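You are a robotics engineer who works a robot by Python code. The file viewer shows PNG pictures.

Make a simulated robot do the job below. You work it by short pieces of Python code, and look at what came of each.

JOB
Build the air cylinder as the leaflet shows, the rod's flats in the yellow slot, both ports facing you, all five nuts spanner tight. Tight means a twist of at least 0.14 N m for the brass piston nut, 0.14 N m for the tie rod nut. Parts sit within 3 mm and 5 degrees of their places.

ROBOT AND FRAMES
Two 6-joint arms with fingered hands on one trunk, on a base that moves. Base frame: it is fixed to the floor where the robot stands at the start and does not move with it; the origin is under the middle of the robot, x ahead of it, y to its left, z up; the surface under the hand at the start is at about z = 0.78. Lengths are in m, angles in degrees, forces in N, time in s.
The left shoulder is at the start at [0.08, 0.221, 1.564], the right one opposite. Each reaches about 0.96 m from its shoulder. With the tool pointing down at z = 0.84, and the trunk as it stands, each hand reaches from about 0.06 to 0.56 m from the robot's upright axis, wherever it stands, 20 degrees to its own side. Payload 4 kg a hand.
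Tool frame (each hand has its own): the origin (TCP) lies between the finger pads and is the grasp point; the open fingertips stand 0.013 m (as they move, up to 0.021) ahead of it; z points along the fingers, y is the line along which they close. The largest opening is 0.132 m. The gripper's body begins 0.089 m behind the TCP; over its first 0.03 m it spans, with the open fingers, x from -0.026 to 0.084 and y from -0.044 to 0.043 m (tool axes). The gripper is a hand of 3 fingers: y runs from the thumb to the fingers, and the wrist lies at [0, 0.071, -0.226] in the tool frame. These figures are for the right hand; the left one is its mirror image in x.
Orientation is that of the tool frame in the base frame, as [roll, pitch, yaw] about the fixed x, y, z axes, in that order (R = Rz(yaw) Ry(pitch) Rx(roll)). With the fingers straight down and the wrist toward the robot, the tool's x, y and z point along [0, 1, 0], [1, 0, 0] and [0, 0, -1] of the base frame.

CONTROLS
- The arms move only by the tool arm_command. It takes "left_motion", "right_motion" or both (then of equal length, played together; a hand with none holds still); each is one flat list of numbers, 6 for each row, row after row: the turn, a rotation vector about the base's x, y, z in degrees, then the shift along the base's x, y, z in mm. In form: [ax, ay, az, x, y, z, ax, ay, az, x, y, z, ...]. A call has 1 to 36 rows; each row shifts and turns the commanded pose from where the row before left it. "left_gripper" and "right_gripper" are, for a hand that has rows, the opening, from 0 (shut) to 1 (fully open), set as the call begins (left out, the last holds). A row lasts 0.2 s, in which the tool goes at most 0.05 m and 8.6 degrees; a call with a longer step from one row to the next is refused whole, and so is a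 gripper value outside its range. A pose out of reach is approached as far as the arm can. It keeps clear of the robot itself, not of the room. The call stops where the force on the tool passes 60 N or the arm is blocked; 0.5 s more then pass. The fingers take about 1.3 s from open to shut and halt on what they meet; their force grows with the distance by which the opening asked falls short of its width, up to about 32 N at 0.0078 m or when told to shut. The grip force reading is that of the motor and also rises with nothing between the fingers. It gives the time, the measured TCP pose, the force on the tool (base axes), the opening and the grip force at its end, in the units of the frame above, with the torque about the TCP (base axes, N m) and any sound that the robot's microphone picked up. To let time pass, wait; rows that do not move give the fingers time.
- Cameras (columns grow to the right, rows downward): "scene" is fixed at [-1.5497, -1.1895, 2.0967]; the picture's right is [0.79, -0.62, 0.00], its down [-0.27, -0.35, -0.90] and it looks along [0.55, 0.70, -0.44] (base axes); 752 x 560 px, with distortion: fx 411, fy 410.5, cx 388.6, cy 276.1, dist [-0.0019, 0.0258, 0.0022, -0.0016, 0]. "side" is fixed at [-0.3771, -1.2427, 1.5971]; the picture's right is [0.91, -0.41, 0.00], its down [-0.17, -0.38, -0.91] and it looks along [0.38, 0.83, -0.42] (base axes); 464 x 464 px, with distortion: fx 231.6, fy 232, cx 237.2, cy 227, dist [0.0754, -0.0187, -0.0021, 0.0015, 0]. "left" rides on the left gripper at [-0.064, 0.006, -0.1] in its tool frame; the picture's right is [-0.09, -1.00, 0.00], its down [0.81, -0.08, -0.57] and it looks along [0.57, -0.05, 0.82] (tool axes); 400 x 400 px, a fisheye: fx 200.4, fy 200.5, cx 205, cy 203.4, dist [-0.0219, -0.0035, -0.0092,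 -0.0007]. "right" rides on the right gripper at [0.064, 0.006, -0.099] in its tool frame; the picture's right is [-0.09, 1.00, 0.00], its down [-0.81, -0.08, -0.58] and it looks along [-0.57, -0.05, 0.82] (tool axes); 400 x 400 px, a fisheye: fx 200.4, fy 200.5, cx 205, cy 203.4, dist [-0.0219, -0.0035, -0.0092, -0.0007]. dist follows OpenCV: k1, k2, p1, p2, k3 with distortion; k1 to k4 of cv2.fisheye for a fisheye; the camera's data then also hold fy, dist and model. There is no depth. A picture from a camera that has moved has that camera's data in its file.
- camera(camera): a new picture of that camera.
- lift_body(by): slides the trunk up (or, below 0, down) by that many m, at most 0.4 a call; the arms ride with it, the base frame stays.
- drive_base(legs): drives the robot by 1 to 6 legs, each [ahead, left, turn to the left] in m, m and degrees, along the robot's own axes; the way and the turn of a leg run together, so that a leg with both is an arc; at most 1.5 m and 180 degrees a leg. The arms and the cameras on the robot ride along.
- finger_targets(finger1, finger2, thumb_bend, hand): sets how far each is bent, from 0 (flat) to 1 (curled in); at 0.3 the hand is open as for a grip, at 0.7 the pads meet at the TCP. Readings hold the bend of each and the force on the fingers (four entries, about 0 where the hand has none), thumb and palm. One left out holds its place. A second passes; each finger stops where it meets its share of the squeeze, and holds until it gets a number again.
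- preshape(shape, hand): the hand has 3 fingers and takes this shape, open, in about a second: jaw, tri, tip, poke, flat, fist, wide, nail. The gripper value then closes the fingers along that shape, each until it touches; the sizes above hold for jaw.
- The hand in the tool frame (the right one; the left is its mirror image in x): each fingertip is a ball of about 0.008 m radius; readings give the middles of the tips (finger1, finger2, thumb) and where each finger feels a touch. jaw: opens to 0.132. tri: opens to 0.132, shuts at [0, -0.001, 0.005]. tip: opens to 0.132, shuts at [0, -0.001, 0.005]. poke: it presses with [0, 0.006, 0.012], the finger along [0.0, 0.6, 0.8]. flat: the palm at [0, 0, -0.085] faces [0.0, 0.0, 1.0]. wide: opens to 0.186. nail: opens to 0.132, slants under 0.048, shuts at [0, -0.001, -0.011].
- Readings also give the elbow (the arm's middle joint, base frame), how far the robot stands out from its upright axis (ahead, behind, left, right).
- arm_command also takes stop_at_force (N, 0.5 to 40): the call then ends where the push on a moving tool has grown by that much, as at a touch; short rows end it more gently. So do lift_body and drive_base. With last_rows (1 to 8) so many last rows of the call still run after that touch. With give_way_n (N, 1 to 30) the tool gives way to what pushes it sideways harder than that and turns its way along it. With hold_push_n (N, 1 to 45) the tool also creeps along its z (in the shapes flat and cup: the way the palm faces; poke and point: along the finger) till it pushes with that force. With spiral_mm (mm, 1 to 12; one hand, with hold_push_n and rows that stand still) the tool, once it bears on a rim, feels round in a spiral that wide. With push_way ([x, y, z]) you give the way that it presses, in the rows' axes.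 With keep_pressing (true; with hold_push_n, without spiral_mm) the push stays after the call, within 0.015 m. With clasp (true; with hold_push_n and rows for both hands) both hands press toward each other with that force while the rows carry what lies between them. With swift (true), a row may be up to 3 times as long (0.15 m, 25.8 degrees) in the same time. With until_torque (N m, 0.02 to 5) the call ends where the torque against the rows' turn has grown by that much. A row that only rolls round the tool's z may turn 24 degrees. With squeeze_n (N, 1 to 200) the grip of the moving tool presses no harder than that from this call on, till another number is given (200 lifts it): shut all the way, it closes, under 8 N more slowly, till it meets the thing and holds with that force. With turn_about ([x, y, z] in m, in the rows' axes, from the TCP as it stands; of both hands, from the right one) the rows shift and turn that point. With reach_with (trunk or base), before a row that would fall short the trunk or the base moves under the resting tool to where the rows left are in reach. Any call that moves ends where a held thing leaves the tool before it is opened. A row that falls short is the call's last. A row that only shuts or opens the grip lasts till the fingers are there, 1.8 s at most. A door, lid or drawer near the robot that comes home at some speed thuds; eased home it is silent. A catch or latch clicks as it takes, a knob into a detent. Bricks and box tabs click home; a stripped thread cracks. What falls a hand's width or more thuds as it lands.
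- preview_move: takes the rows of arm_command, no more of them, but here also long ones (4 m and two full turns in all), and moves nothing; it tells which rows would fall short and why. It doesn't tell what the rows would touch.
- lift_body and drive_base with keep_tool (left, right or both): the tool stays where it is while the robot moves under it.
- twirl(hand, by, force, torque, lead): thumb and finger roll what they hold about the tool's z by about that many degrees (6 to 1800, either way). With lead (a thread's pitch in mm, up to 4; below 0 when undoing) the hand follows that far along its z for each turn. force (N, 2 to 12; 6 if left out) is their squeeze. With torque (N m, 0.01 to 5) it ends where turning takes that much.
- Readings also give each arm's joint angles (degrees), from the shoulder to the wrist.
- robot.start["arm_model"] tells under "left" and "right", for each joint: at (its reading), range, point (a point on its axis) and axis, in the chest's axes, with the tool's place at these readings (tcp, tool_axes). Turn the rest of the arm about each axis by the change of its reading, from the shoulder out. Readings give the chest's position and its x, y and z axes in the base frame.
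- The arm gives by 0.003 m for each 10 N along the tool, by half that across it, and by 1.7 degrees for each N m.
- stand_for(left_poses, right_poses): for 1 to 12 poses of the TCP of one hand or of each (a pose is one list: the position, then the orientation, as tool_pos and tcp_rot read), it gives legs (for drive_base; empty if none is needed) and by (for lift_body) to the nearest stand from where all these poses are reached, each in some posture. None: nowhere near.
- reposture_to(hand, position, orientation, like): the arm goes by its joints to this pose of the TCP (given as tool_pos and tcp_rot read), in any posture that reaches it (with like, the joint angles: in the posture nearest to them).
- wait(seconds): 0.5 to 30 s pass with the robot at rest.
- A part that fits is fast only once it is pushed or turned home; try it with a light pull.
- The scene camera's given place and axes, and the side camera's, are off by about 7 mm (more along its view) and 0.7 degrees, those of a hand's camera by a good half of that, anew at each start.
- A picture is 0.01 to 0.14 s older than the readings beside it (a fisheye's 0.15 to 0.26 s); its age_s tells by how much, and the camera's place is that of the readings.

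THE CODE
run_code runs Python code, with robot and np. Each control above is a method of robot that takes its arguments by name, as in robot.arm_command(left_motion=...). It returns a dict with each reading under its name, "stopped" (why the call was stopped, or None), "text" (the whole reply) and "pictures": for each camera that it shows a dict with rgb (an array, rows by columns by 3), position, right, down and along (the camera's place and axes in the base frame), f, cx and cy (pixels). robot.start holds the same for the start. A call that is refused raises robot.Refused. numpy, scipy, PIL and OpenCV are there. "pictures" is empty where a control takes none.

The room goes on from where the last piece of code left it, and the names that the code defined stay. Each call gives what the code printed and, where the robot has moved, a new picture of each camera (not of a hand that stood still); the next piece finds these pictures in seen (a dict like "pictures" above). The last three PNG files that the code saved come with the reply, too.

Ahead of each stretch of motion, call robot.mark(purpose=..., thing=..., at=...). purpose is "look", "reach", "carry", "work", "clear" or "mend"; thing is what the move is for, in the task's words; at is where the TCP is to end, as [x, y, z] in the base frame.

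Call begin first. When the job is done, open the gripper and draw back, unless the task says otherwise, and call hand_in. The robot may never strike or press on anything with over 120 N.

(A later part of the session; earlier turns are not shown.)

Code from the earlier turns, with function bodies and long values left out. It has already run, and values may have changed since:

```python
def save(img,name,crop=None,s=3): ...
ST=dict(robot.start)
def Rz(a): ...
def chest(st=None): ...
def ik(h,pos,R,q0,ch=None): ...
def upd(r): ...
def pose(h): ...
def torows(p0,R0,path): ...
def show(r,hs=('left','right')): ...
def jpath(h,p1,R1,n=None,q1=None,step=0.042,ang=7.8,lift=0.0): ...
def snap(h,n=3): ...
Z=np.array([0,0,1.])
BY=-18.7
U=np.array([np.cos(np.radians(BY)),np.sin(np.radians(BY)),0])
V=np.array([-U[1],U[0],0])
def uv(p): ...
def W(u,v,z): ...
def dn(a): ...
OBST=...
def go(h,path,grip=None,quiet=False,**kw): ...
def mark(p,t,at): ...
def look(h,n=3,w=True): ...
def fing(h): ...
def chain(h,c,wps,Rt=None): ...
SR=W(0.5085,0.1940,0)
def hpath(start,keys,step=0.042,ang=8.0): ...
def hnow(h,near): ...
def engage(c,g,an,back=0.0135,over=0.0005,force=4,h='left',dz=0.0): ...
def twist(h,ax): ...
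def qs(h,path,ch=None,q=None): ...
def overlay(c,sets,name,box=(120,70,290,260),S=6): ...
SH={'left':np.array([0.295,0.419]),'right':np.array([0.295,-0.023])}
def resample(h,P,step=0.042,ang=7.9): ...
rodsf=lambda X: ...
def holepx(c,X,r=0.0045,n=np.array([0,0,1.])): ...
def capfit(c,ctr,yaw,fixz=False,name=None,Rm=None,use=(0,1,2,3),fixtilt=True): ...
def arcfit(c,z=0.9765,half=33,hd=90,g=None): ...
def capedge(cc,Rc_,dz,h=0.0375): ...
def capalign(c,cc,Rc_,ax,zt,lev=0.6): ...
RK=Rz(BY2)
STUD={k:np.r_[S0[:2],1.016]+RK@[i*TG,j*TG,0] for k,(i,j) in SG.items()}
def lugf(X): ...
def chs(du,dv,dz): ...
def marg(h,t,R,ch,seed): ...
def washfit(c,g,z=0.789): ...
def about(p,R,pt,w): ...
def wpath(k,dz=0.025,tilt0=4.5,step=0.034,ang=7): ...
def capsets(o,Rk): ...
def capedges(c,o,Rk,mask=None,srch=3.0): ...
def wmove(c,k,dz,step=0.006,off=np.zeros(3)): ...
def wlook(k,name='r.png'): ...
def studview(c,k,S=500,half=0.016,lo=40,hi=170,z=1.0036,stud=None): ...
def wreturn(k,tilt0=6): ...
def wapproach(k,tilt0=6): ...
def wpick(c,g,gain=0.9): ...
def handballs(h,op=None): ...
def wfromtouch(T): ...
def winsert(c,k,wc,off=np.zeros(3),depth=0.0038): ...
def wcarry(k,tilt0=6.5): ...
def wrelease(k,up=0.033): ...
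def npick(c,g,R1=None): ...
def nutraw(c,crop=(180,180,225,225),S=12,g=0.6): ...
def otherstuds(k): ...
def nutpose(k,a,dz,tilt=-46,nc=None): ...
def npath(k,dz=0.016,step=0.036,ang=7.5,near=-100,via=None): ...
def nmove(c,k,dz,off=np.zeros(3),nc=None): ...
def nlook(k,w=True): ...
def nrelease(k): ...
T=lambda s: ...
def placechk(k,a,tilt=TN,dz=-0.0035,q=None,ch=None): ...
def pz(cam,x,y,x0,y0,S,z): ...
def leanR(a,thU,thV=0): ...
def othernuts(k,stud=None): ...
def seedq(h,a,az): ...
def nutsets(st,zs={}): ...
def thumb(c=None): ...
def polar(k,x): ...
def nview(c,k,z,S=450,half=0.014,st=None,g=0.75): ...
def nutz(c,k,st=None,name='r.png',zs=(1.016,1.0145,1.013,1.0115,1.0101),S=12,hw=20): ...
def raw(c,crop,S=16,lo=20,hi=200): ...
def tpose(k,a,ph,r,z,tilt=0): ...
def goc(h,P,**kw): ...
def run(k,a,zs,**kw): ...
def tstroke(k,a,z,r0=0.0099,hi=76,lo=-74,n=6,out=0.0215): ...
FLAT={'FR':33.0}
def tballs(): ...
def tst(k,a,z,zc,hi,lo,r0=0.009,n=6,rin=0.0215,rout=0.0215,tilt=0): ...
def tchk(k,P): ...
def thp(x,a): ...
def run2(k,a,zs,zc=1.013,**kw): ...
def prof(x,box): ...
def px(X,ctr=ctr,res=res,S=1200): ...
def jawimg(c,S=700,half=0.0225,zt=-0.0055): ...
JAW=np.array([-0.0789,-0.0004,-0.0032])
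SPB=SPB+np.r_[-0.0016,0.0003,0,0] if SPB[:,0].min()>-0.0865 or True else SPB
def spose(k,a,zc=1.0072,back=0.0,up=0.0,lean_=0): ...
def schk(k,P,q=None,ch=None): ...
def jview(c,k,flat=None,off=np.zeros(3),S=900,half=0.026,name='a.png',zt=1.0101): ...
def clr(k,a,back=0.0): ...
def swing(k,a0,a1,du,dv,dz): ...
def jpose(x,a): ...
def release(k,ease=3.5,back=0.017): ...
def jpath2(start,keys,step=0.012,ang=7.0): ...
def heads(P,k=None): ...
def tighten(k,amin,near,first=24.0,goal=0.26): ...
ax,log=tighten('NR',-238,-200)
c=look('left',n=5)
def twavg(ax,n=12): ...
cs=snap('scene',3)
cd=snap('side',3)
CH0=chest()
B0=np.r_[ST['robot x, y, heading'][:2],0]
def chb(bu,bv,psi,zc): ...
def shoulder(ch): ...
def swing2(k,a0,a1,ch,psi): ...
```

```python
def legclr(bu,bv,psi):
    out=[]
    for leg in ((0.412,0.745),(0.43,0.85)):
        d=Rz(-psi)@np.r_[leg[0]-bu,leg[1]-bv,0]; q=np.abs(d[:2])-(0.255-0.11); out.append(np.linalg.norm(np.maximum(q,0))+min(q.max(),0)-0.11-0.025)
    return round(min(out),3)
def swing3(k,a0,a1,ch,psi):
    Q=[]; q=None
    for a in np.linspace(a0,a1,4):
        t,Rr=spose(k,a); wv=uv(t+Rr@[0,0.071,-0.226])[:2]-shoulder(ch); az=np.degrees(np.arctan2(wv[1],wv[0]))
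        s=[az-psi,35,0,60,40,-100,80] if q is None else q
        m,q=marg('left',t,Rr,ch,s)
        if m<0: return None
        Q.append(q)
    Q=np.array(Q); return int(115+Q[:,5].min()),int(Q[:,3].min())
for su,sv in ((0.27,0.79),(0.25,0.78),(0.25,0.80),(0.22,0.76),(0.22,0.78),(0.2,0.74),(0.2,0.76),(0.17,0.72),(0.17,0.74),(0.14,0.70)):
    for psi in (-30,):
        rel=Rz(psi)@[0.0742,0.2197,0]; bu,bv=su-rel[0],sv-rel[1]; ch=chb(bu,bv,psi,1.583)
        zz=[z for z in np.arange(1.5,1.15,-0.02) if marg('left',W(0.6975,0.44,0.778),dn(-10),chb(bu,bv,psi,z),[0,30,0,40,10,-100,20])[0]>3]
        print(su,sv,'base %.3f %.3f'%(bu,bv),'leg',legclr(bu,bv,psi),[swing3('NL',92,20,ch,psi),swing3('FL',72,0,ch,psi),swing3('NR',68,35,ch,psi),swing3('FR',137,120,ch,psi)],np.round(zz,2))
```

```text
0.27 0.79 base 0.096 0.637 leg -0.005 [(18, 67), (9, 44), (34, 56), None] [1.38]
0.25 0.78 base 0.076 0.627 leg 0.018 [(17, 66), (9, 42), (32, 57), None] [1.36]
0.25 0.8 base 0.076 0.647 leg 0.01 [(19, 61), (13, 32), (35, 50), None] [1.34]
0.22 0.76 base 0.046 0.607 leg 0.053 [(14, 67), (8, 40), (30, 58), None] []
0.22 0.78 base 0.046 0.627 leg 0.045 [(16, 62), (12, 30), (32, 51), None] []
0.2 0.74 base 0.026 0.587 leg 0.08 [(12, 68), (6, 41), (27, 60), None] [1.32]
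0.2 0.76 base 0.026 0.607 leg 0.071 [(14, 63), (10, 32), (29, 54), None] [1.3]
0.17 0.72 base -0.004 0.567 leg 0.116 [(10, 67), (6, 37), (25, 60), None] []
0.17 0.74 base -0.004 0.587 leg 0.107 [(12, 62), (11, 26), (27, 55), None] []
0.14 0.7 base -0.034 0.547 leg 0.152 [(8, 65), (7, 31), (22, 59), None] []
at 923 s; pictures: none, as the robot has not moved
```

```python
FLAT['NR']=20.5
PSI=-30; BU,BV=0.044,0.620; chN=chb(BU,BV,PSI,1.583)
d=np.r_[BU-0.222,BV-0.1998,0]; leg=Rz(-PSI/2)@d/np.sinc(PSI/360); leg=Rz(BY-ST['robot x, y, heading'][2])@leg; print('leg',leg)
print('leg clearance on the way',[legclr(*(np.r_[0.222,0.1998,0]+s*np.sinc(s*PSI/360)*(Rz(s*PSI/2)@leg))[:2],s*PSI) for s in np.linspace(0,1,8)])
P1=release('NR'); a1_=hnow('left',-235)+3.5; p1,R1=P1[-1]; u1=uv(p1)
P2=hpath((p1,a1_),[(p1+0.02*Z-0.008*U-0.004*V,a1_+6),(W(0.40,0.14,1.035),-190,[-4,0,0]),(W(0.40,0.22,1.035),-140,[-14,0,0])],step=0.03,ang=7.8)
q2=schk('NR',P2); print(heads(P2)); print(np.round(qs('left',P2)).astype(int)[:,[0,1,3,4,5,6,7]].tolist())
print(robot.preview_move(left_motion=torows(*pose('left'),P1+P2))['text'][:200])
# on the way
for s in np.linspace(0,1,6):
    b=np.r_[0.222,0.1998,0]+s*np.sinc(s*PSI/360)*(Rz(s*PSI/2)@leg); o=[]
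    for h,(pp,RR),ex in (('left',P2[-1],SPB),('right',pose('right'),np.zeros((0,4)))):
        Bb=np.vstack([handballs(h),ex]); X=(Bb[:,:3]@RR.T+pp-B0)@Rz(s*PSI).T+W(*b)+0.047*Z
        o.append({k_:round(float((OBST[k_](X)-Bb[:,3]).min()),3) for k_ in ('lug','cage','leaflet')})
    print(round(s,1),o)
```

```text
leg [-0.2846  0.3635  0.    ]
leg clearance on the way [np.float64(0.268), np.float64(0.23), np.float64(0.194), np.float64(0.159), np.float64(0.125), np.float64(0.095), np.float64(0.069), np.float64(0.05)]
left 13 rows; ikerr 4.5 jump 15 margin 0 [ -65  -23    0  135  -27 -115  -86] {'lug': (0.034, 0), 'right hand': (0.047, 0)}
   other nuts 39.4 cap 14.7
[13.5, 18.6, 26.9, 38.3, 43.4, 48.9, 57.5, 67.6, 78.6, 89.9, 101.0, 111.8, 122.1]
[[-79, -15, 126, -20, -76, -150, 0], [-80, -15, 126, -24, -80, -143, 0], [-81, -14, 126, -28, -84, -136, 0], [-81, -14, 127, -30, -89, -131, 0], [-80, -14, 127, -32, -93, -125, 0], [-80, -14, 128, -33, -97, -120, 0], [-79, -15, 128, -34, -101, -115, 0], [-78, -15, 128, -35, -105, -110, 0], [-76, -16, 129, -34, -108, -105, 0], [-74, -17, 130, -33, -111, -101, 0], [-72, -18, 131, -32, -114, -96, 0], [-69, -20, 133, -30, -115, -91, 2], [-65, -23, 135, -27, -115, -86, 5]]
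left hand would fall short: row 17, 18 (row 17: joint 5 at its end (1 is at the shoulder); short by 0.004 m and 2.0 degrees; the last pose is in reach with the trunk moved by 0.05 m; with reach_with t
0.0 [{'lug': 0.067, 'cage': 0.063, 'leaflet': 0.313}, {'lug': 0.271, 'cage': 0.246, 'leaflet': 0.196}]
0.2 [{'lug': 0.112, 'cage': 0.098, 'leaflet': 0.354}, {'lug': 0.227, 'cage': 0.204, 'leaflet': 0.271}]
0.4 [{'lug': 0.174, 'cage': 0.152, 'leaflet': 0.397}, {'lug': 0.203, 'cage': 0.176, 'leaflet': 0.343}]
0.6 [{'lug': 0.242, 'cage': 0.217, 'leaflet': 0.44}, {'lug': 0.208, 'cage': 0.182, 'leaflet': 0.409}]
0.8 [{'lug': 0.312, 'cage': 0.285, 'leaflet': 0.487}, {'lug': 0.243, 'cage': 0.222, 'leaflet': 0.469}]
1.0 [{'lug': 0.383, 'cage': 0.355, 'leaflet': 0.535}, {'lug': 0.295, 'cage': 0.272, 'leaflet': 0.522}]
at 923 s; pictures: scene, side
```

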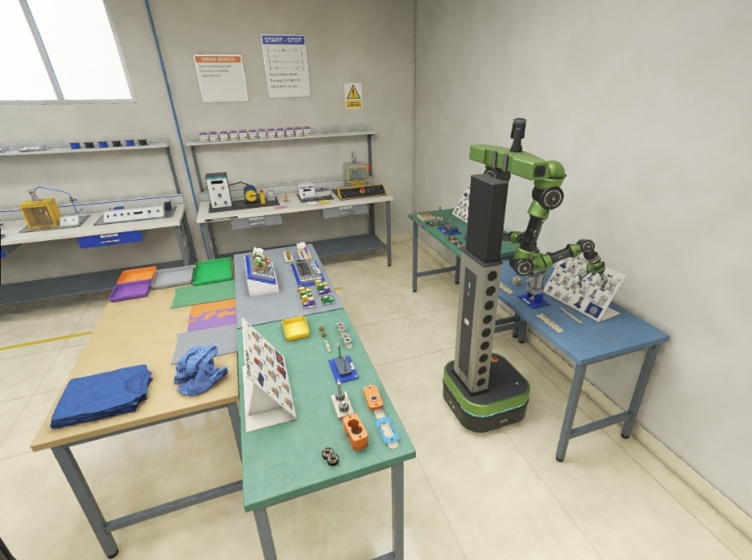

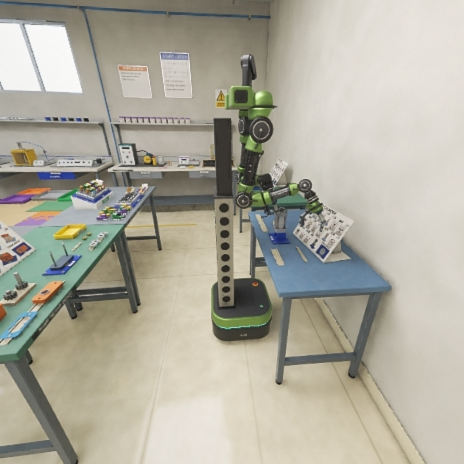

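```python
P2=hpath((p1,a1_),[(p1+0.02*Z-0.008*U-0.004*V,a1_+6),(W(0.40,0.14,1.033),-190,[-8,0,0]),(W(0.40,0.21,1.028),-145,[-24,0,0])],step=0.03,ang=7.8)
q2=schk('NR',P2); print(heads(P2))
mark('clear','spanner',P1[-1][0]); r=go('left',P1,stop_at_force=9); print(ST['left_force'])
if not r.get('stopped'):
    mark('carry','spanner',spose('NL',FLAT['NL']-15+60)[0]); r=go('left',P2)
    if r is not None and not r.get('stopped'):
        r=upd(robot.lift_body(by=0.047)); print(r.get('stopped'))
        r=upd(robot.drive_base(legs=[[round(float(leg[0]),3),round(float(leg[1]),3),PSI]])); show(r)
        print(uv(np.r_[ST['robot x, y, heading'][:2],0]),ST['robot x, y, heading'],uv(chest()[0]),shoulder(chest()),uv(pose('left')[0]),uv(pose('right')[0])); fing('left')
```

```text
left 13 rows; ikerr 0.0 jump 15 margin 4 [ -57  -22    0  133  -17 -111  -94] {'lug': (0.033, 9), 'right hand': (0.047, 0)}
   other nuts 26.0 cap 14.4
[13.4, 17.7, 25.1, 35.5, 41.3, 45.7, 53.3, 62.6, 72.8, 83.2, 93.6, 103.7, 113.3]
t=925.0 stopped=None
 left pos=[0.4178, -0.0281, 1.0031] rot=[-179.9, -0.1, -163.1] F=[0.3, 0.1, -1.2] M=[-0.01, 0.01, 0.02] open=0.0054 grip=14.4 q=[-75.9, -17.5, 0.0, 124.1, -14.6, -69.2, -157.8]
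[0.3, 0.1, -1.2]
t=928.3 stopped=None
 left pos=[0.4463, 0.0698, 1.0294] rot=[156.1, 0.0, -73.8] F=[0.8, 0.0, 0.3] M=[0.0, 0.03, 0.0] open=0.0054 grip=13.4 q=[-57.7, -21.6, 0.0, 133.0, -17.3, -111.2, -93.7]
None
t=932.4 stopped=None
 left pos=[0.3637, 0.44, 1.0758] rot=[156.2, 0.2, -103.9] F=[0.7, -0.3, -1.2] M=[0.0, 0.01, -0.02] open=0.0054 grip=14.3 q=[-57.8, -21.7, 0.0, 133.1, -17.3, -111.3, -93.6]
 right pos=[0.2295, 0.0694, 1.0761] rot=[179.7, -0.1, 176.0] F=[0.8, -0.3, -0.2] M=[-0.05, 0.03, -0.04] open=0.0911 grip=0.1 q=[14.7, -18.6, 0.0, 129.5, -19.7, -75.9, -150.8]
[0.0417 0.6145 0.    ] [0.2365, 0.5687, -48.6] [0.0426 0.6132 1.5842] [0.2171 0.766 ] [0.2034 0.5334 1.0758] [0.1951 0.1393 1.0761]
 tips [[-0.0123, 0.01, -0.0112], [0.0128, 0.0101, -0.0106], [0.0, -0.0107, -0.0132]] ff [5.7, 5.3, 0.1, 0.0, 11.5, 0.1] bend [0.73, 0.74, 0.56] {'left_touch': [[-0.0132, 0.0052, -0.0035], [0.0097, 0.0051, -0.0039], [-0.0024, -0.0092, -0.0034]], 'the left tool went since the first touch': [-0.0005, 0.0017, -0.0056]}
at 932 s; pictures: scene, right, left, side
```

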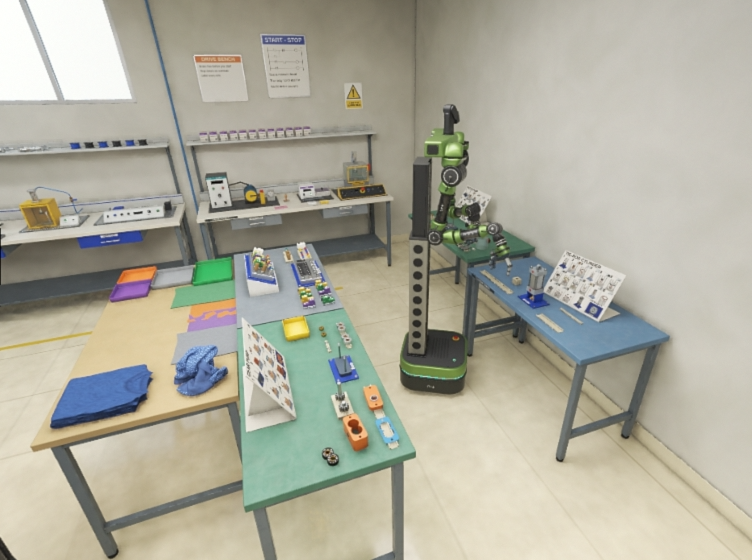

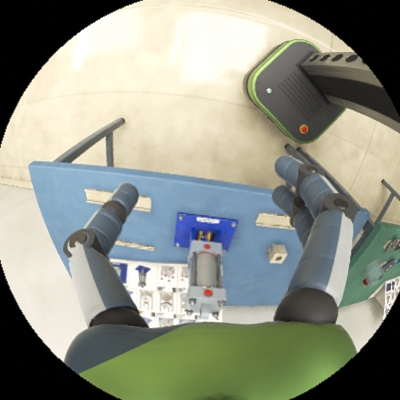

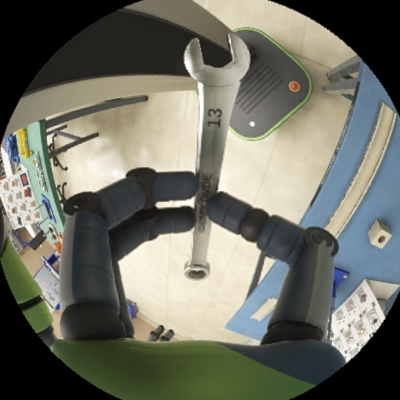

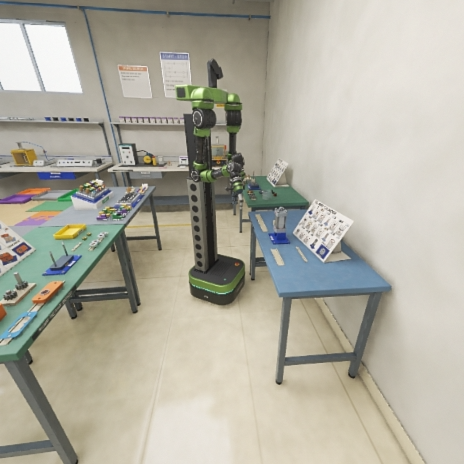

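```python
SH['left']=shoulder(chest())
cr=look('right',n=5,w=False); overlay(cr,capsets(SR,RK),'r.png',(165,200,255,325),8)
aNL=FLAT['NL']-15+60; tA,RA=spose('NL',aNL,back=0.0175,up=0.002); tP,RP=spose('NL',aNL-8,back=0.04,up=0.025)
q1=np.array([-40,20,0,80,40,-100,110.])
for _ in range(4): q1,e=ik('left',tP,RP,q1)
print(np.round(q1),e)
P=jpath('left',tP,RP,q1=q1,ang=8.2); print(len(P))
print([np.round(uv(x),2).tolist() for x,_ in P[::3]]); print([round(float(np.degrees(np.arccos(-R_[2,2])))) for _,R_ in P[::3]])
q=schk('NL',P)
print(robot.preview_move(left_motion=torows(*pose('left'),P[:36]))['text'][:200])
```

```text
[-42.  18.   0.  81.  19. -63. 151.] 5.617542096323153e-13
35
[[0.2, 0.51, 1.07], [0.21, 0.45, 1.07], [0.23, 0.39, 1.07], [0.26, 0.34, 1.07], [0.3, 0.3, 1.08], [0.33, 0.28, 1.08], [0.36, 0.27, 1.07], [0.39, 0.26, 1.06], [0.4, 0.26, 1.05], [0.4, 0.26, 1.04], [0.39, 0.25, 1.03], [0.37, 0.24, 1.03]]
[25, 32, 40, 48, 53, 56, 55, 51, 43, 33, 20, 5]
left 35 rows; ikerr 0.0 jump 7 margin 5 [-42  18   0  81  19 -63 151] {'lug': (0.036, 32)}
   other nuts 45.0 cap 27.2
every row is in reach
left fingertips at the last pose, as now bent (base frame): [[0.432, 0.105, 1.04], [0.41, 0.116, 1.04], [0.412, 0.092, 1.042]]
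at 932 s; pictures: scene, side, r.png
```

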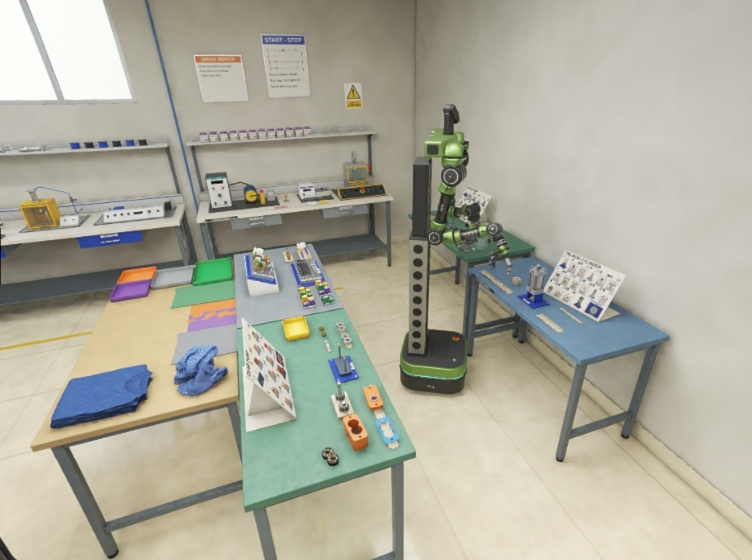

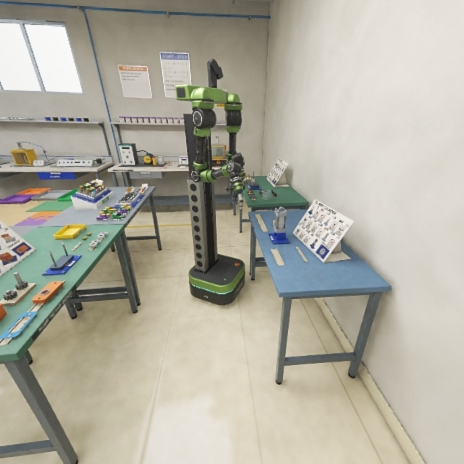

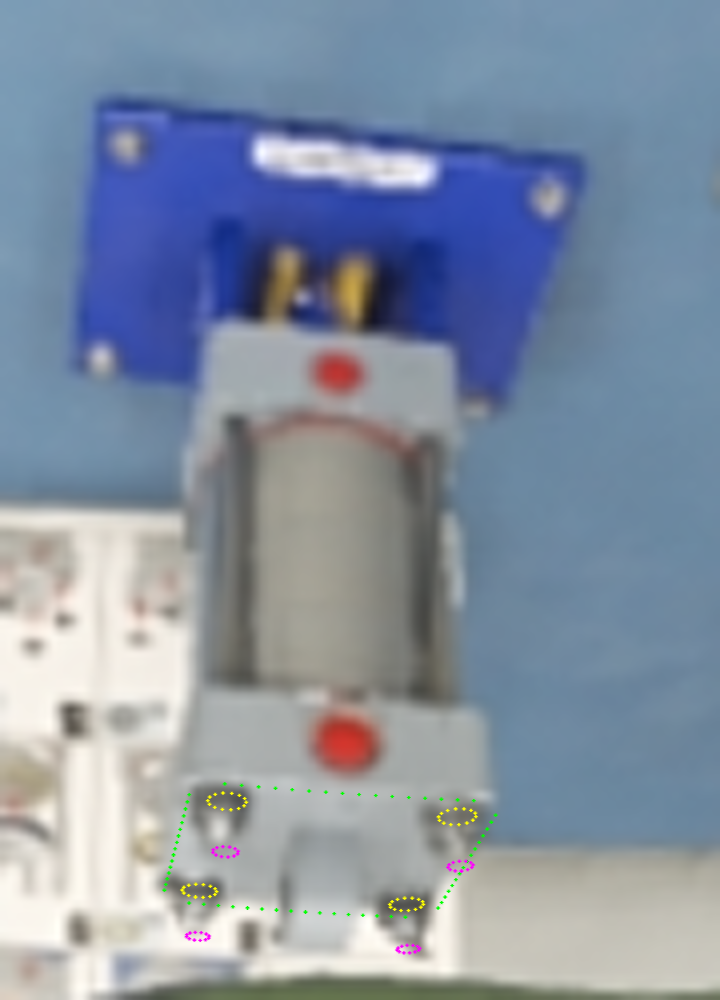

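```python
mark('carry','spanner',spose('NL',aNL)[0])
r=go('left',P); fing('left')
if r is not None and not r.get('stopped'):
    c=look('left',n=3); pb,Rb=c['toolb']; jview(c,'NL',S=600,half=0.04,name='l.png')
    r=go('left',chain('left',c,[(tA+0.007*Z-0.006*U,0.012),(tA,0.005)],RA)); 
    c=look('left',n=5); jview(c,'NL',S=750)
```

```text
t=940.0 stopped=None
 left pos=[0.4174, 0.1021, 1.0274] rot=[179.9, -0.2, 153.3] F=[0.6, -0.1, -1.3] M=[0.03, -0.01, 0.03] open=0.0054 grip=14.3 q=[-42.1, 17.2, 0.0, 82.3, 18.3, -63.6, 151.5]
 tips [[-0.0123, 0.01, -0.0112], [0.0128, 0.0101, -0.0106], [0.0, -0.0107, -0.0132]] ff [5.8, 4.9, 0.0, 0.0, 10.7, 0.1] bend [0.73, 0.74, 0.56] {'left_touch': [[-0.015, 0.0052, -0.0029], [0.0116, 0.0049, -0.0038], [-0.0028, -0.0079, -0.0028]], 'the left tool went since the first touch': [-0.0005, 0.0017, -0.0056]}
nut from jaw: along 40.4, across 2.3, jaw z 1.0312, heading 6.9
t=942.7 stopped=None
 left pos=[0.433, 0.0825, 1.0063] rot=[179.8, 0.2, 161.3] F=[0.2, -0.5, -0.7] M=[0.0, 0.02, 0.0] open=0.0054 grip=13.9 q=[-41.3, 19.5, 0.0, 75.1, 13.8, -57.0, 157.8]
nut from jaw: along 18.4, across 0.8, jaw z 1.0106, heading 15.1
at 943 s; pictures: scene, left, side, l.png, a.png
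```

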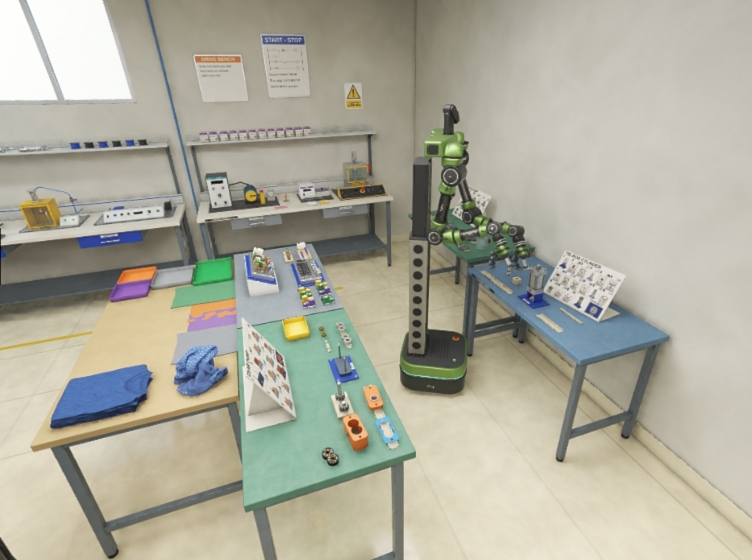

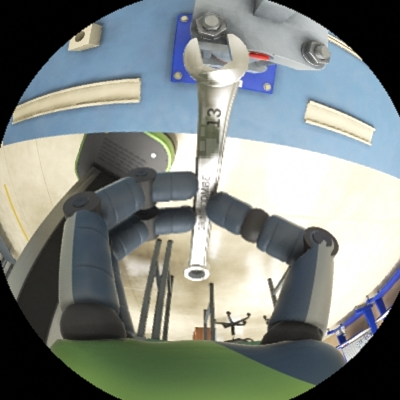

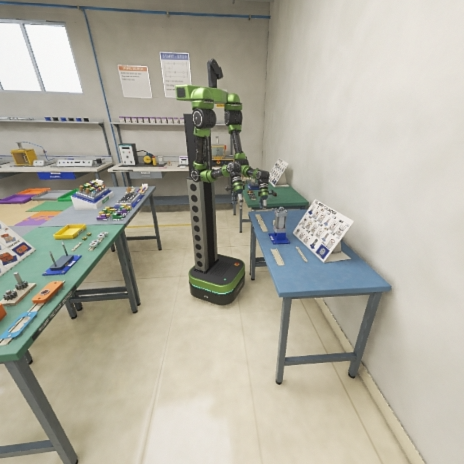

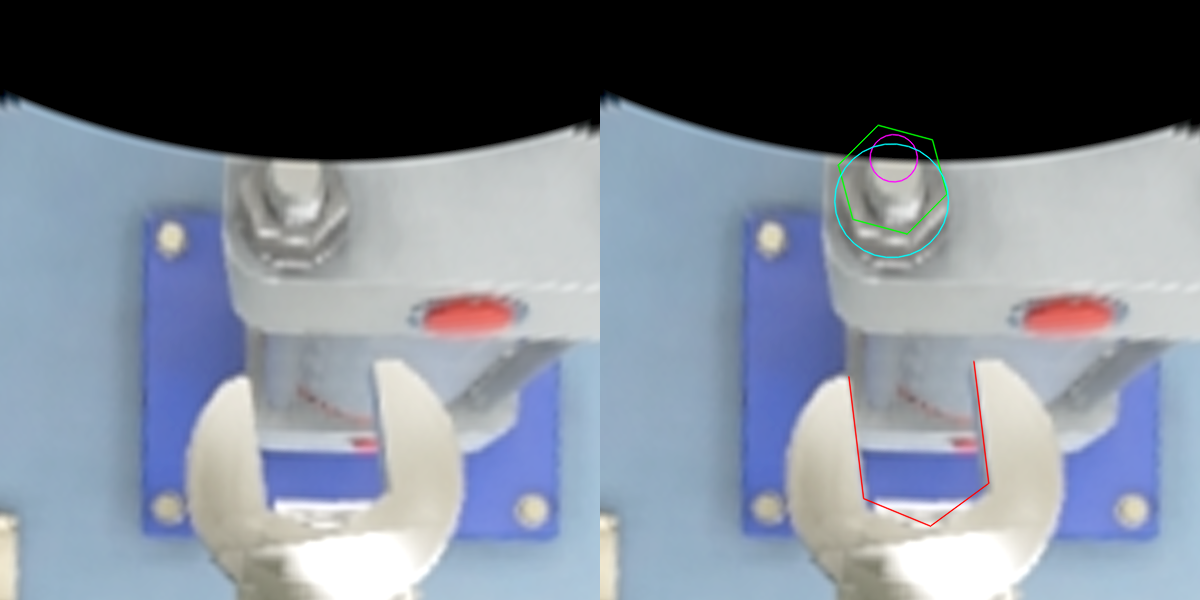

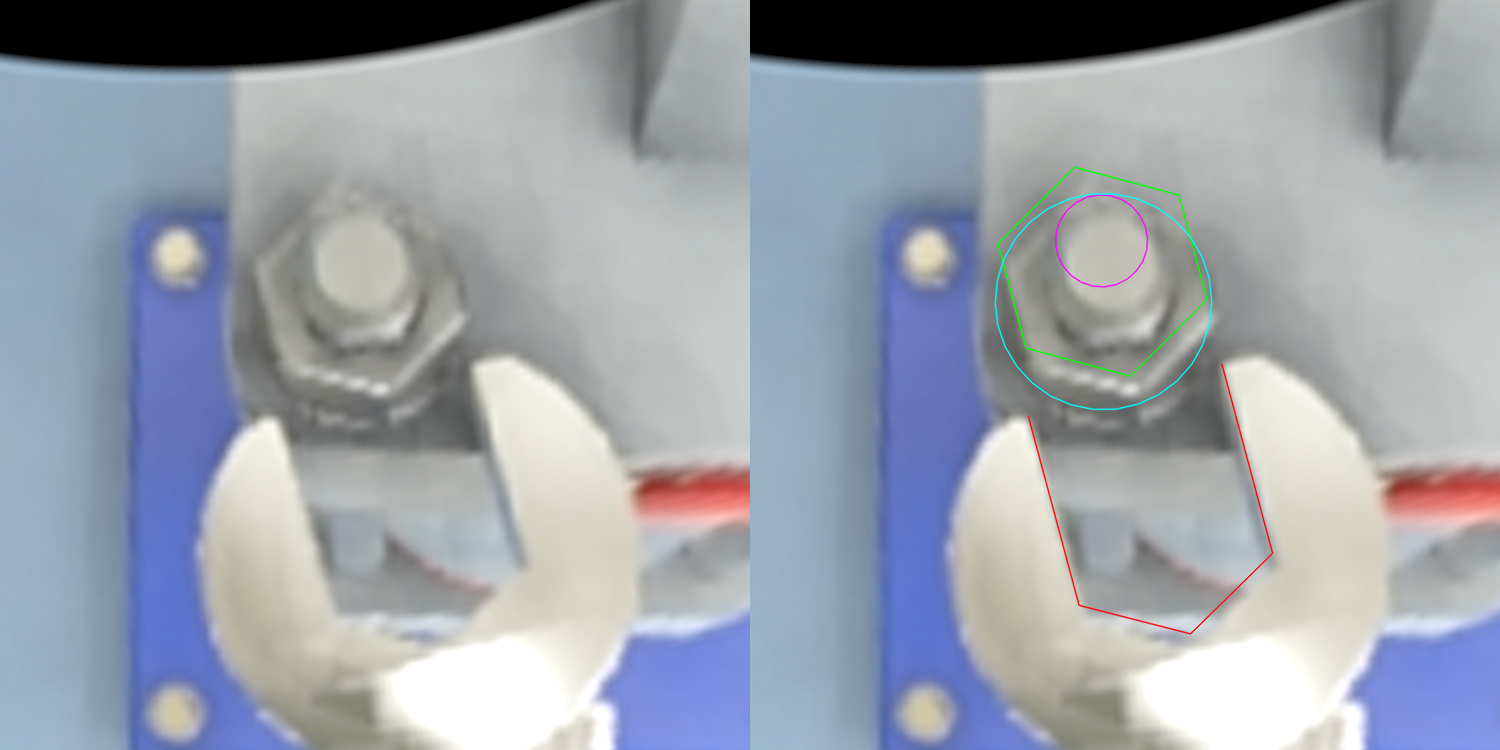

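```python
mark('work','tie rod nut',spose('NL',aNL)[0])
offN=-0.0013*U-0.0006*V; r=engage(c,STUD['NL']+offN,45.5+BY,back=0.0146,over=0.0003,dz=-0.0032,force=6)
c=look('left',n=5); print(uv(ST['left_mean force']),ST['left_moment']); jview(c,'NL',off=offN,S=750,half=0.02)
cr=look('right',n=5,w=False); save(cr['rgb'],'r.png',(190,280,250,325),14)
```

```text
turn 0.4 move [ 0.0167  0.0028 -0.0032]
t=945.7 stopped=None
 left pos=[0.4493, 0.08, 1.0033] rot=[179.6, 0.1, 161.8] F=[-2.7, 1.1, -0.3] M=[-0.02, 0.0, 0.02] open=0.0052 grip=14.1 q=[-39.5, 20.2, 0.0, 73.7, 15.0, -56.6, 156.1]
[-3.9225  0.2665 -0.27  ] [0.0, -0.02, 0.04]
nut from jaw: along 0.9, across 0.2, jaw z 1.0066, heading 15.5
at 946 s; pictures: scene, left, side, a.png, r.png
```

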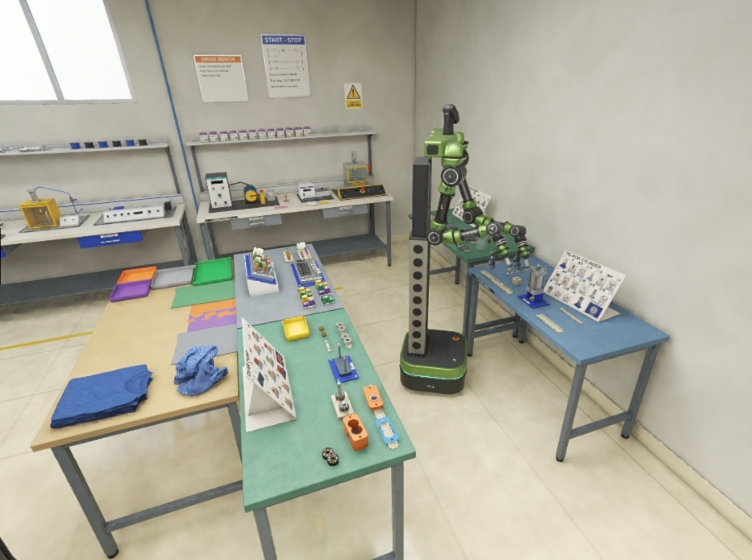

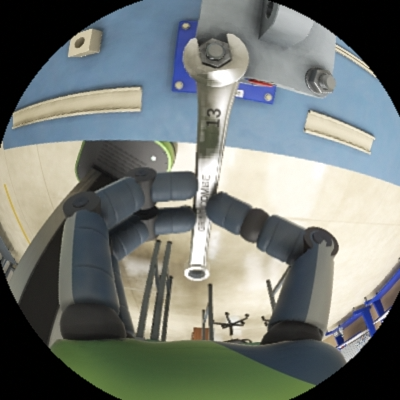

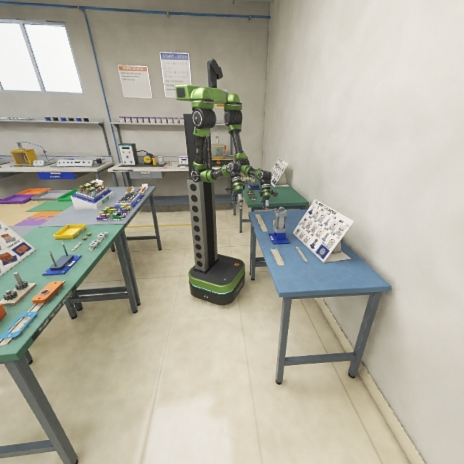

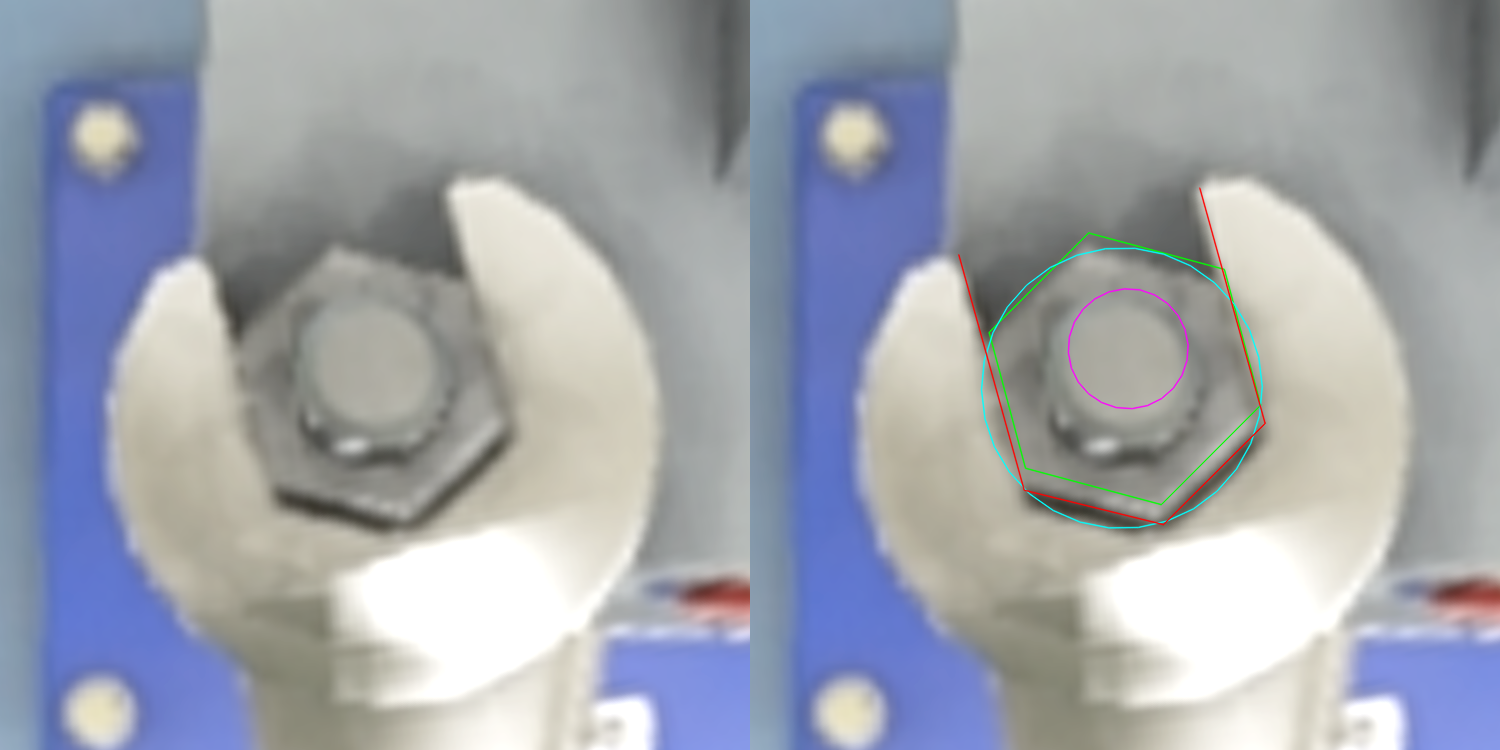

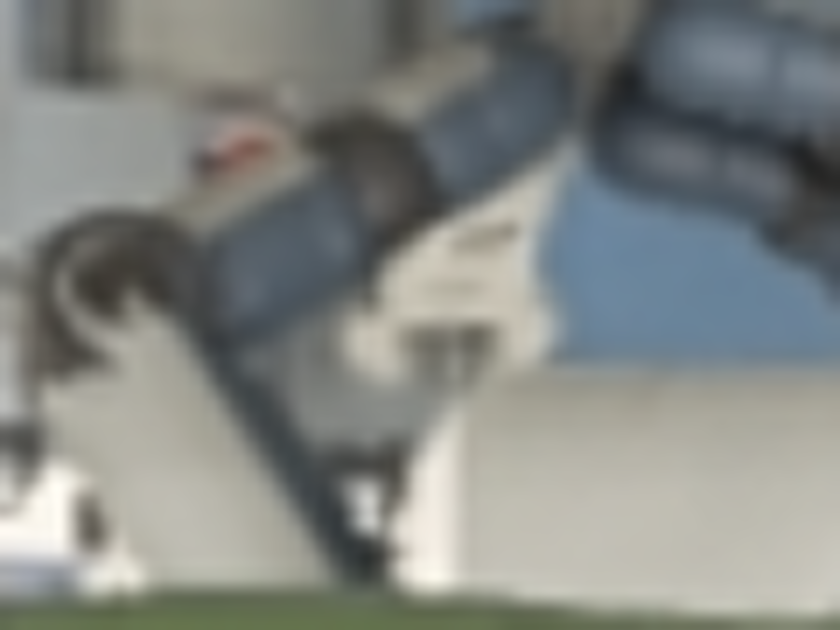

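```python
Q=qs('left',[spose('NL',a) for a in np.arange(90,-11,-10)]); print(np.round(Q).astype(int)[:,[0,1,3,4,5,6,7]].tolist())
amin=[a for a,q_ in zip(np.arange(90,-11,-10),Q) if q_[5]>-112 and q_[7]<0.5][-1]; print(amin)
ax,log=tighten('NL',max(amin,0),50,first=30,goal=0.26)
c=look('left',n=5); print('held twist',twist('left',ax)); jview(c,'NL',off=offN,S=750,half=0.02)
```

```text
[[-39, 20, 73, 16, -57, 155, 0], [-37, 19, 75, 24, -61, 142, 0], [-35, 19, 76, 30, -67, 130, 0], [-33, 19, 75, 35, -73, 119, 0], [-31, 20, 74, 38, -80, 109, 0], [-29, 21, 72, 40, -87, 99, 0], [-27, 23, 69, 40, -93, 89, 0], [-26, 26, 65, 39, -99, 80, 0], [-25, 29, 59, 37, -105, 70, 0], [-24, 33, 53, 34, -109, 59, 0], [-24, 37, 45, 29, -111, 48, 0]]
-10
  turned 30.0 twist 0.092 F [-4.9  1.2 -0.3] M [0.0, 0.01, -0.02] ff [ 4.8  5.3 11.6] a 60.3
  turned 50.0 twist 0.129 F [-4.4  2.2 -0.8] M [-0.02, 0.03, -0.02] ff [ 5.   4.8 12.1] a 40.2
  turned 66.6 twist 0.231 F [-4.8  1.8 -0.1] M [-0.04, 0.01, -0.07] ff [ 4.7  4.4 12.9] a 23.6
  turned 72.0 twist 0.272 F [-5.   3.  -0.6] M [-0.06, 0.0, -0.04] ff [ 4.7  4.3 13. ] a 18.4
held twist 0.2333257791062457
nut from jaw: along 2.0, across 0.8, jaw z 1.0064, heading -56.6
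at 955 s; pictures: scene, left, side, a.png
```

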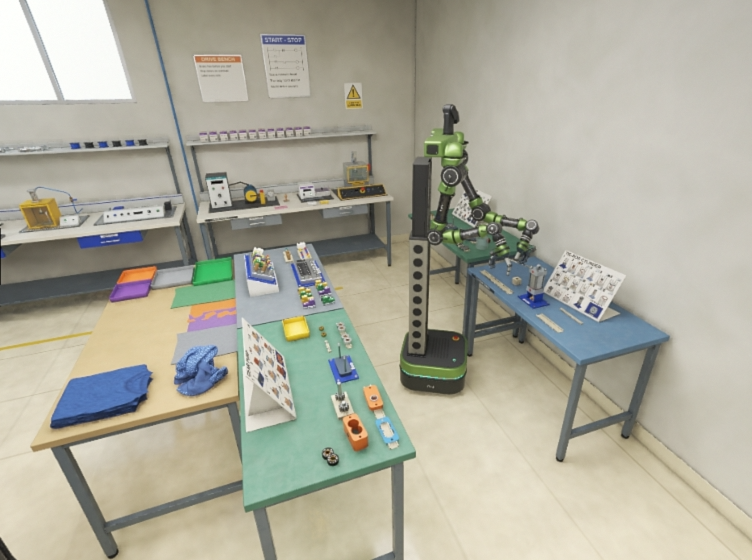

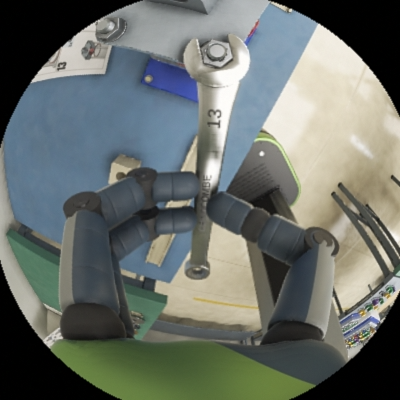

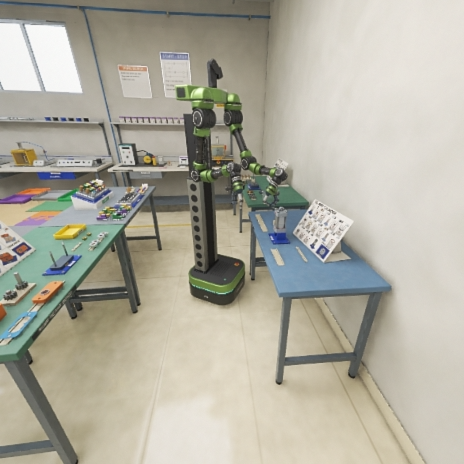

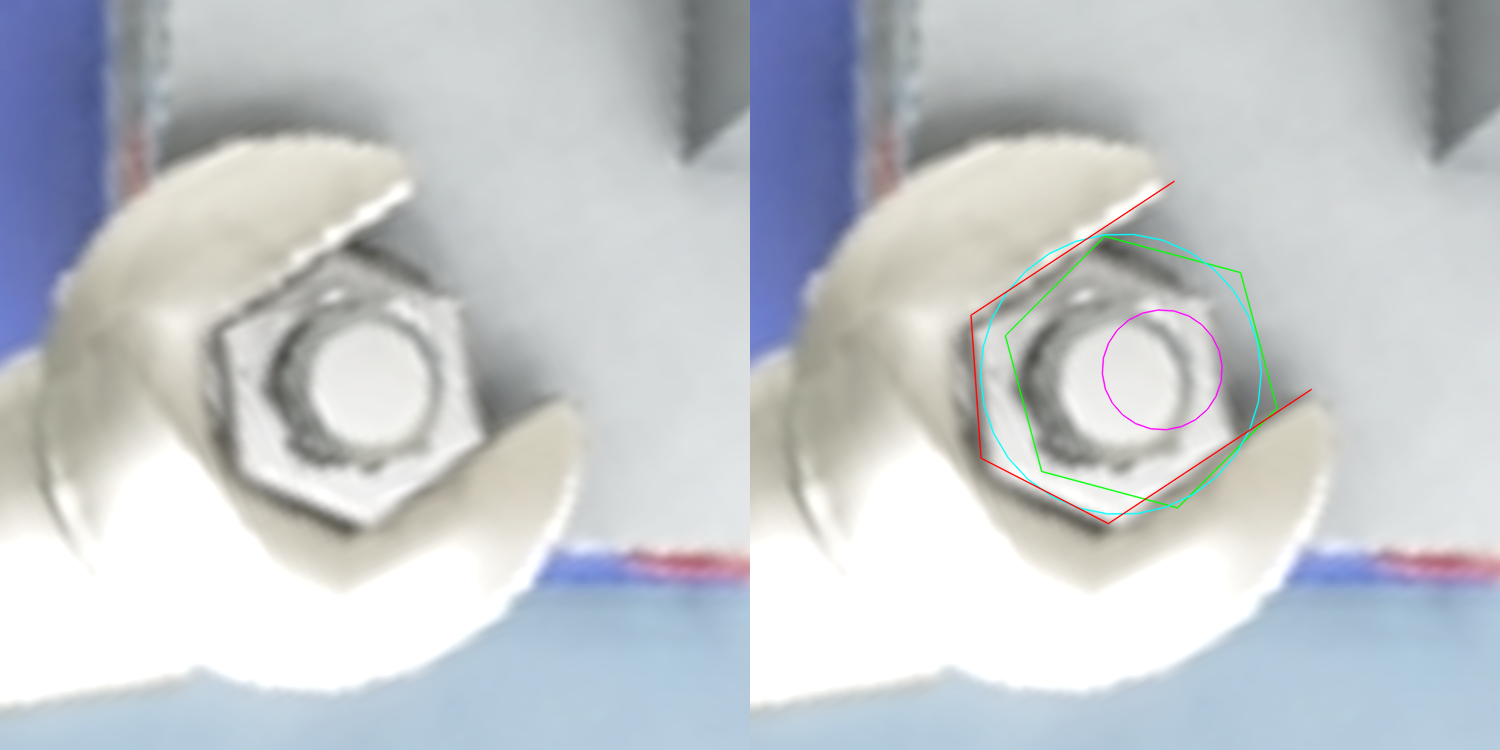

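```python
import inspect
p,R=pose('left'); print(uv(p), hnow('left',18), uv(p+R@JAW), {k:uv(STUD[k]) for k in STUD})
print({k:v for k,v in ST.items() if k.startswith('left_')})
print(list(OBST))
```

```text
[0.4544 0.2969 1.0037] 18.400000000000006 [0.4789 0.2218 1.0063] {'NL': array([0.4799, 0.2207, 1.016 ]), 'NR': array([0.4795, 0.1642, 1.016 ]), 'FL': array([0.5364, 0.2203, 1.016 ]), 'FR': array([0.536 , 0.1638, 1.016 ])}
{'left_tool_pos': [0.5256, 0.1355, 1.0037], 'left_tcp_rot': [180.0, -0.4, 89.7], 'left_force': [-4.2, 5.1, -0.2], 'left_moment': [-0.03, 0.03, -0.06], 'left_opening': 0.0052, 'left_finger_force': 14.5, 'left_shape': 'nail', 'left_bend': [0.74, 0.74, 0.55], 'left_finger forces': [4.6, 4.4, 0.1, 0.1, 13.0, 0.1], 'left_fingertips': [[-0.0123, 0.01, -0.0112], [0.0122, 0.0088, -0.0111], [0.0, -0.0107, -0.0132]], 'left_joint angles': [-26.2, 25.9, 0.0, 64.9, 39.0, -100.6, 78.8], 'left_elbow': [0.5063, 0.4653, 1.2616], 'left_mean force': [-3.56, 5.16, -0.26], 'left_touch': [[-0.0138, 0.0055, -0.0044], [0.0121, 0.0048, -0.0039], [-0.0013, -0.0091, -0.0034]]}
['table', 'wall', 'green', 'leaflet', 'cage', 'rod', 'barrel', 'lug', 'cap', 'right hand']
at 955 s; pictures: none, as the robot has not moved
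```

```python
p,R=pose('left'); ax=p+R@JAW; print('twist',twist('left',ax))
P1=release('NL'); pj=P1[-1][0]+P1[-1][1]@JAW; a1=hnow('left',18)+3.5
for a in (62,66,70):
    t,Rr=spose('FL',a,back=0.0165,up=0.001); jw=t+Rr@JAW
    P2=jpath2((pj,a1),[(W(0.487,0.252,1.009),35),(W(0.512,0.240,1.009),a-10),(jw,a)])
    print(a,uv(jw),heads(P2)); schk('FL',P2)
print(SPB)
```

```text
twist 0.22514158814702634
62 [0.5204 0.224  1.0082] [5.0, 8.9, 11.0, 12.0, 13.9, 6.4, 2.5]
left 7 rows; ikerr 0.0 jump 8 margin 17 [-29  22   0  71  35 -73 117] {'lug': (0.009, 6)}
   other nuts 0.6 cap -9.0
66 [0.5201 0.2228 1.0082] [4.4, 8.4, 10.9, 11.7, 12.8, 13.7, 5.2, 2.5]
left 8 rows; ikerr 0.0 jump 8 margin 17 [-30  22   0  71  34 -70 121] {'lug': (0.008, 7)}
   other nuts 0.0 cap -9.0
70 [0.52   0.2217 1.0082] [4.2, 9.3, 11.1, 11.9, 12.8, 13.9, 5.0, 2.5]
left 8 rows; ikerr 0.0 jump 8 margin 17 [-31  22   0  71  32 -68 125] {'lug': (0.007, 7)}
   other nuts -0.8 cap -9.0
[[-0.0796  0.0003 -0.003   0.015 ]
 [-0.0766  0.0003 -0.003   0.015 ]
 [-0.0616  0.0003 -0.003   0.008 ]
 [-0.0524  0.0001 -0.003   0.008 ]
 [-0.0431 -0.     -0.003   0.008 ]
 [-0.0339 -0.0002 -0.003   0.008 ]
 [-0.0247 -0.0003 -0.003   0.008 ]
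 [-0.0154 -0.0005 -0.003   0.008 ]
 [-0.0062 -0.0006 -0.003   0.008 ]
 [ 0.003  -0.0008 -0.003   0.008 ]
 [ 0.0122 -0.0009 -0.003   0.008 ]
 [ 0.0215 -0.0011 -0.003   0.008 ]
 [ 0.0307 -0.0012 -0.003   0.008 ]
 [ 0.0399 -0.0014 -0.003   0.008 ]
 [ 0.0492 -0.0015 -0.003   0.008 ]
 [ 0.0584 -0.0017 -0.003   0.008 ]
 [ 0.0714 -0.0017 -0.004   0.011 ]]
at 955 s; pictures: none, as the robot has not moved
```

```python
FLAT['NL']=36.5
t,Rr=spose('FL',60,back=0.0165,up=0.001); jw=t+Rr@JAW
mark('clear','spanner off the tie rod nut',P1[-1][0])
r=go('left',P1,stop_at_force=9)
if not r.get('stopped'):
    p,R=pose('left'); 
    P2=jpath2((p+R@JAW,hnow('left',20)),[(W(0.487,0.252,1.009),35),(W(0.512,0.241,1.009),52),(jw,60)])
    print(heads(P2)); schk('FL',P2)
    mark('reach','far-left tie rod nut with the spanner',t)
    r=go('left',P2,stop_at_force=6)
    c=look('left',n=5); jview(c,'FL',S=750)
```

```text
t=956.7 stopped=None
 left pos=[0.5162, 0.15, 1.0044] rot=[179.9, -0.1, 93.3] F=[-0.3, -0.1, -0.6] M=[-0.05, 0.02, -0.01] open=0.0052 grip=14.3 q=[-26.6, 21.8, 0.0, 71.6, 39.7, -99.8, 83.5]
[4.0, 8.8, 11.0, 12.2, 14.5, 6.4, 2.5]
left 7 rows; ikerr 0.0 jump 5 margin 17 [-29  22   0  71  36 -74 115] {'lug': (0.01, 6)}
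   other nuts -0.2 cap -9.0
t=960.0 stopped=None
 left pos=[0.5136, 0.1051, 1.0044] rot=[179.9, 0.0, 131.4] F=[0.2, 0.4, -0.3] M=[0.02, 0.02, 0.01] open=0.0052 grip=14.0 q=[-28.9, 21.1, 0.0, 72.5, 35.6, -74.8, 115.3]
nut from jaw: along 17.5, across -0.0, jaw z 1.0079, heading -15.0
at 960 s; pictures: scene, left, side, a.png
```

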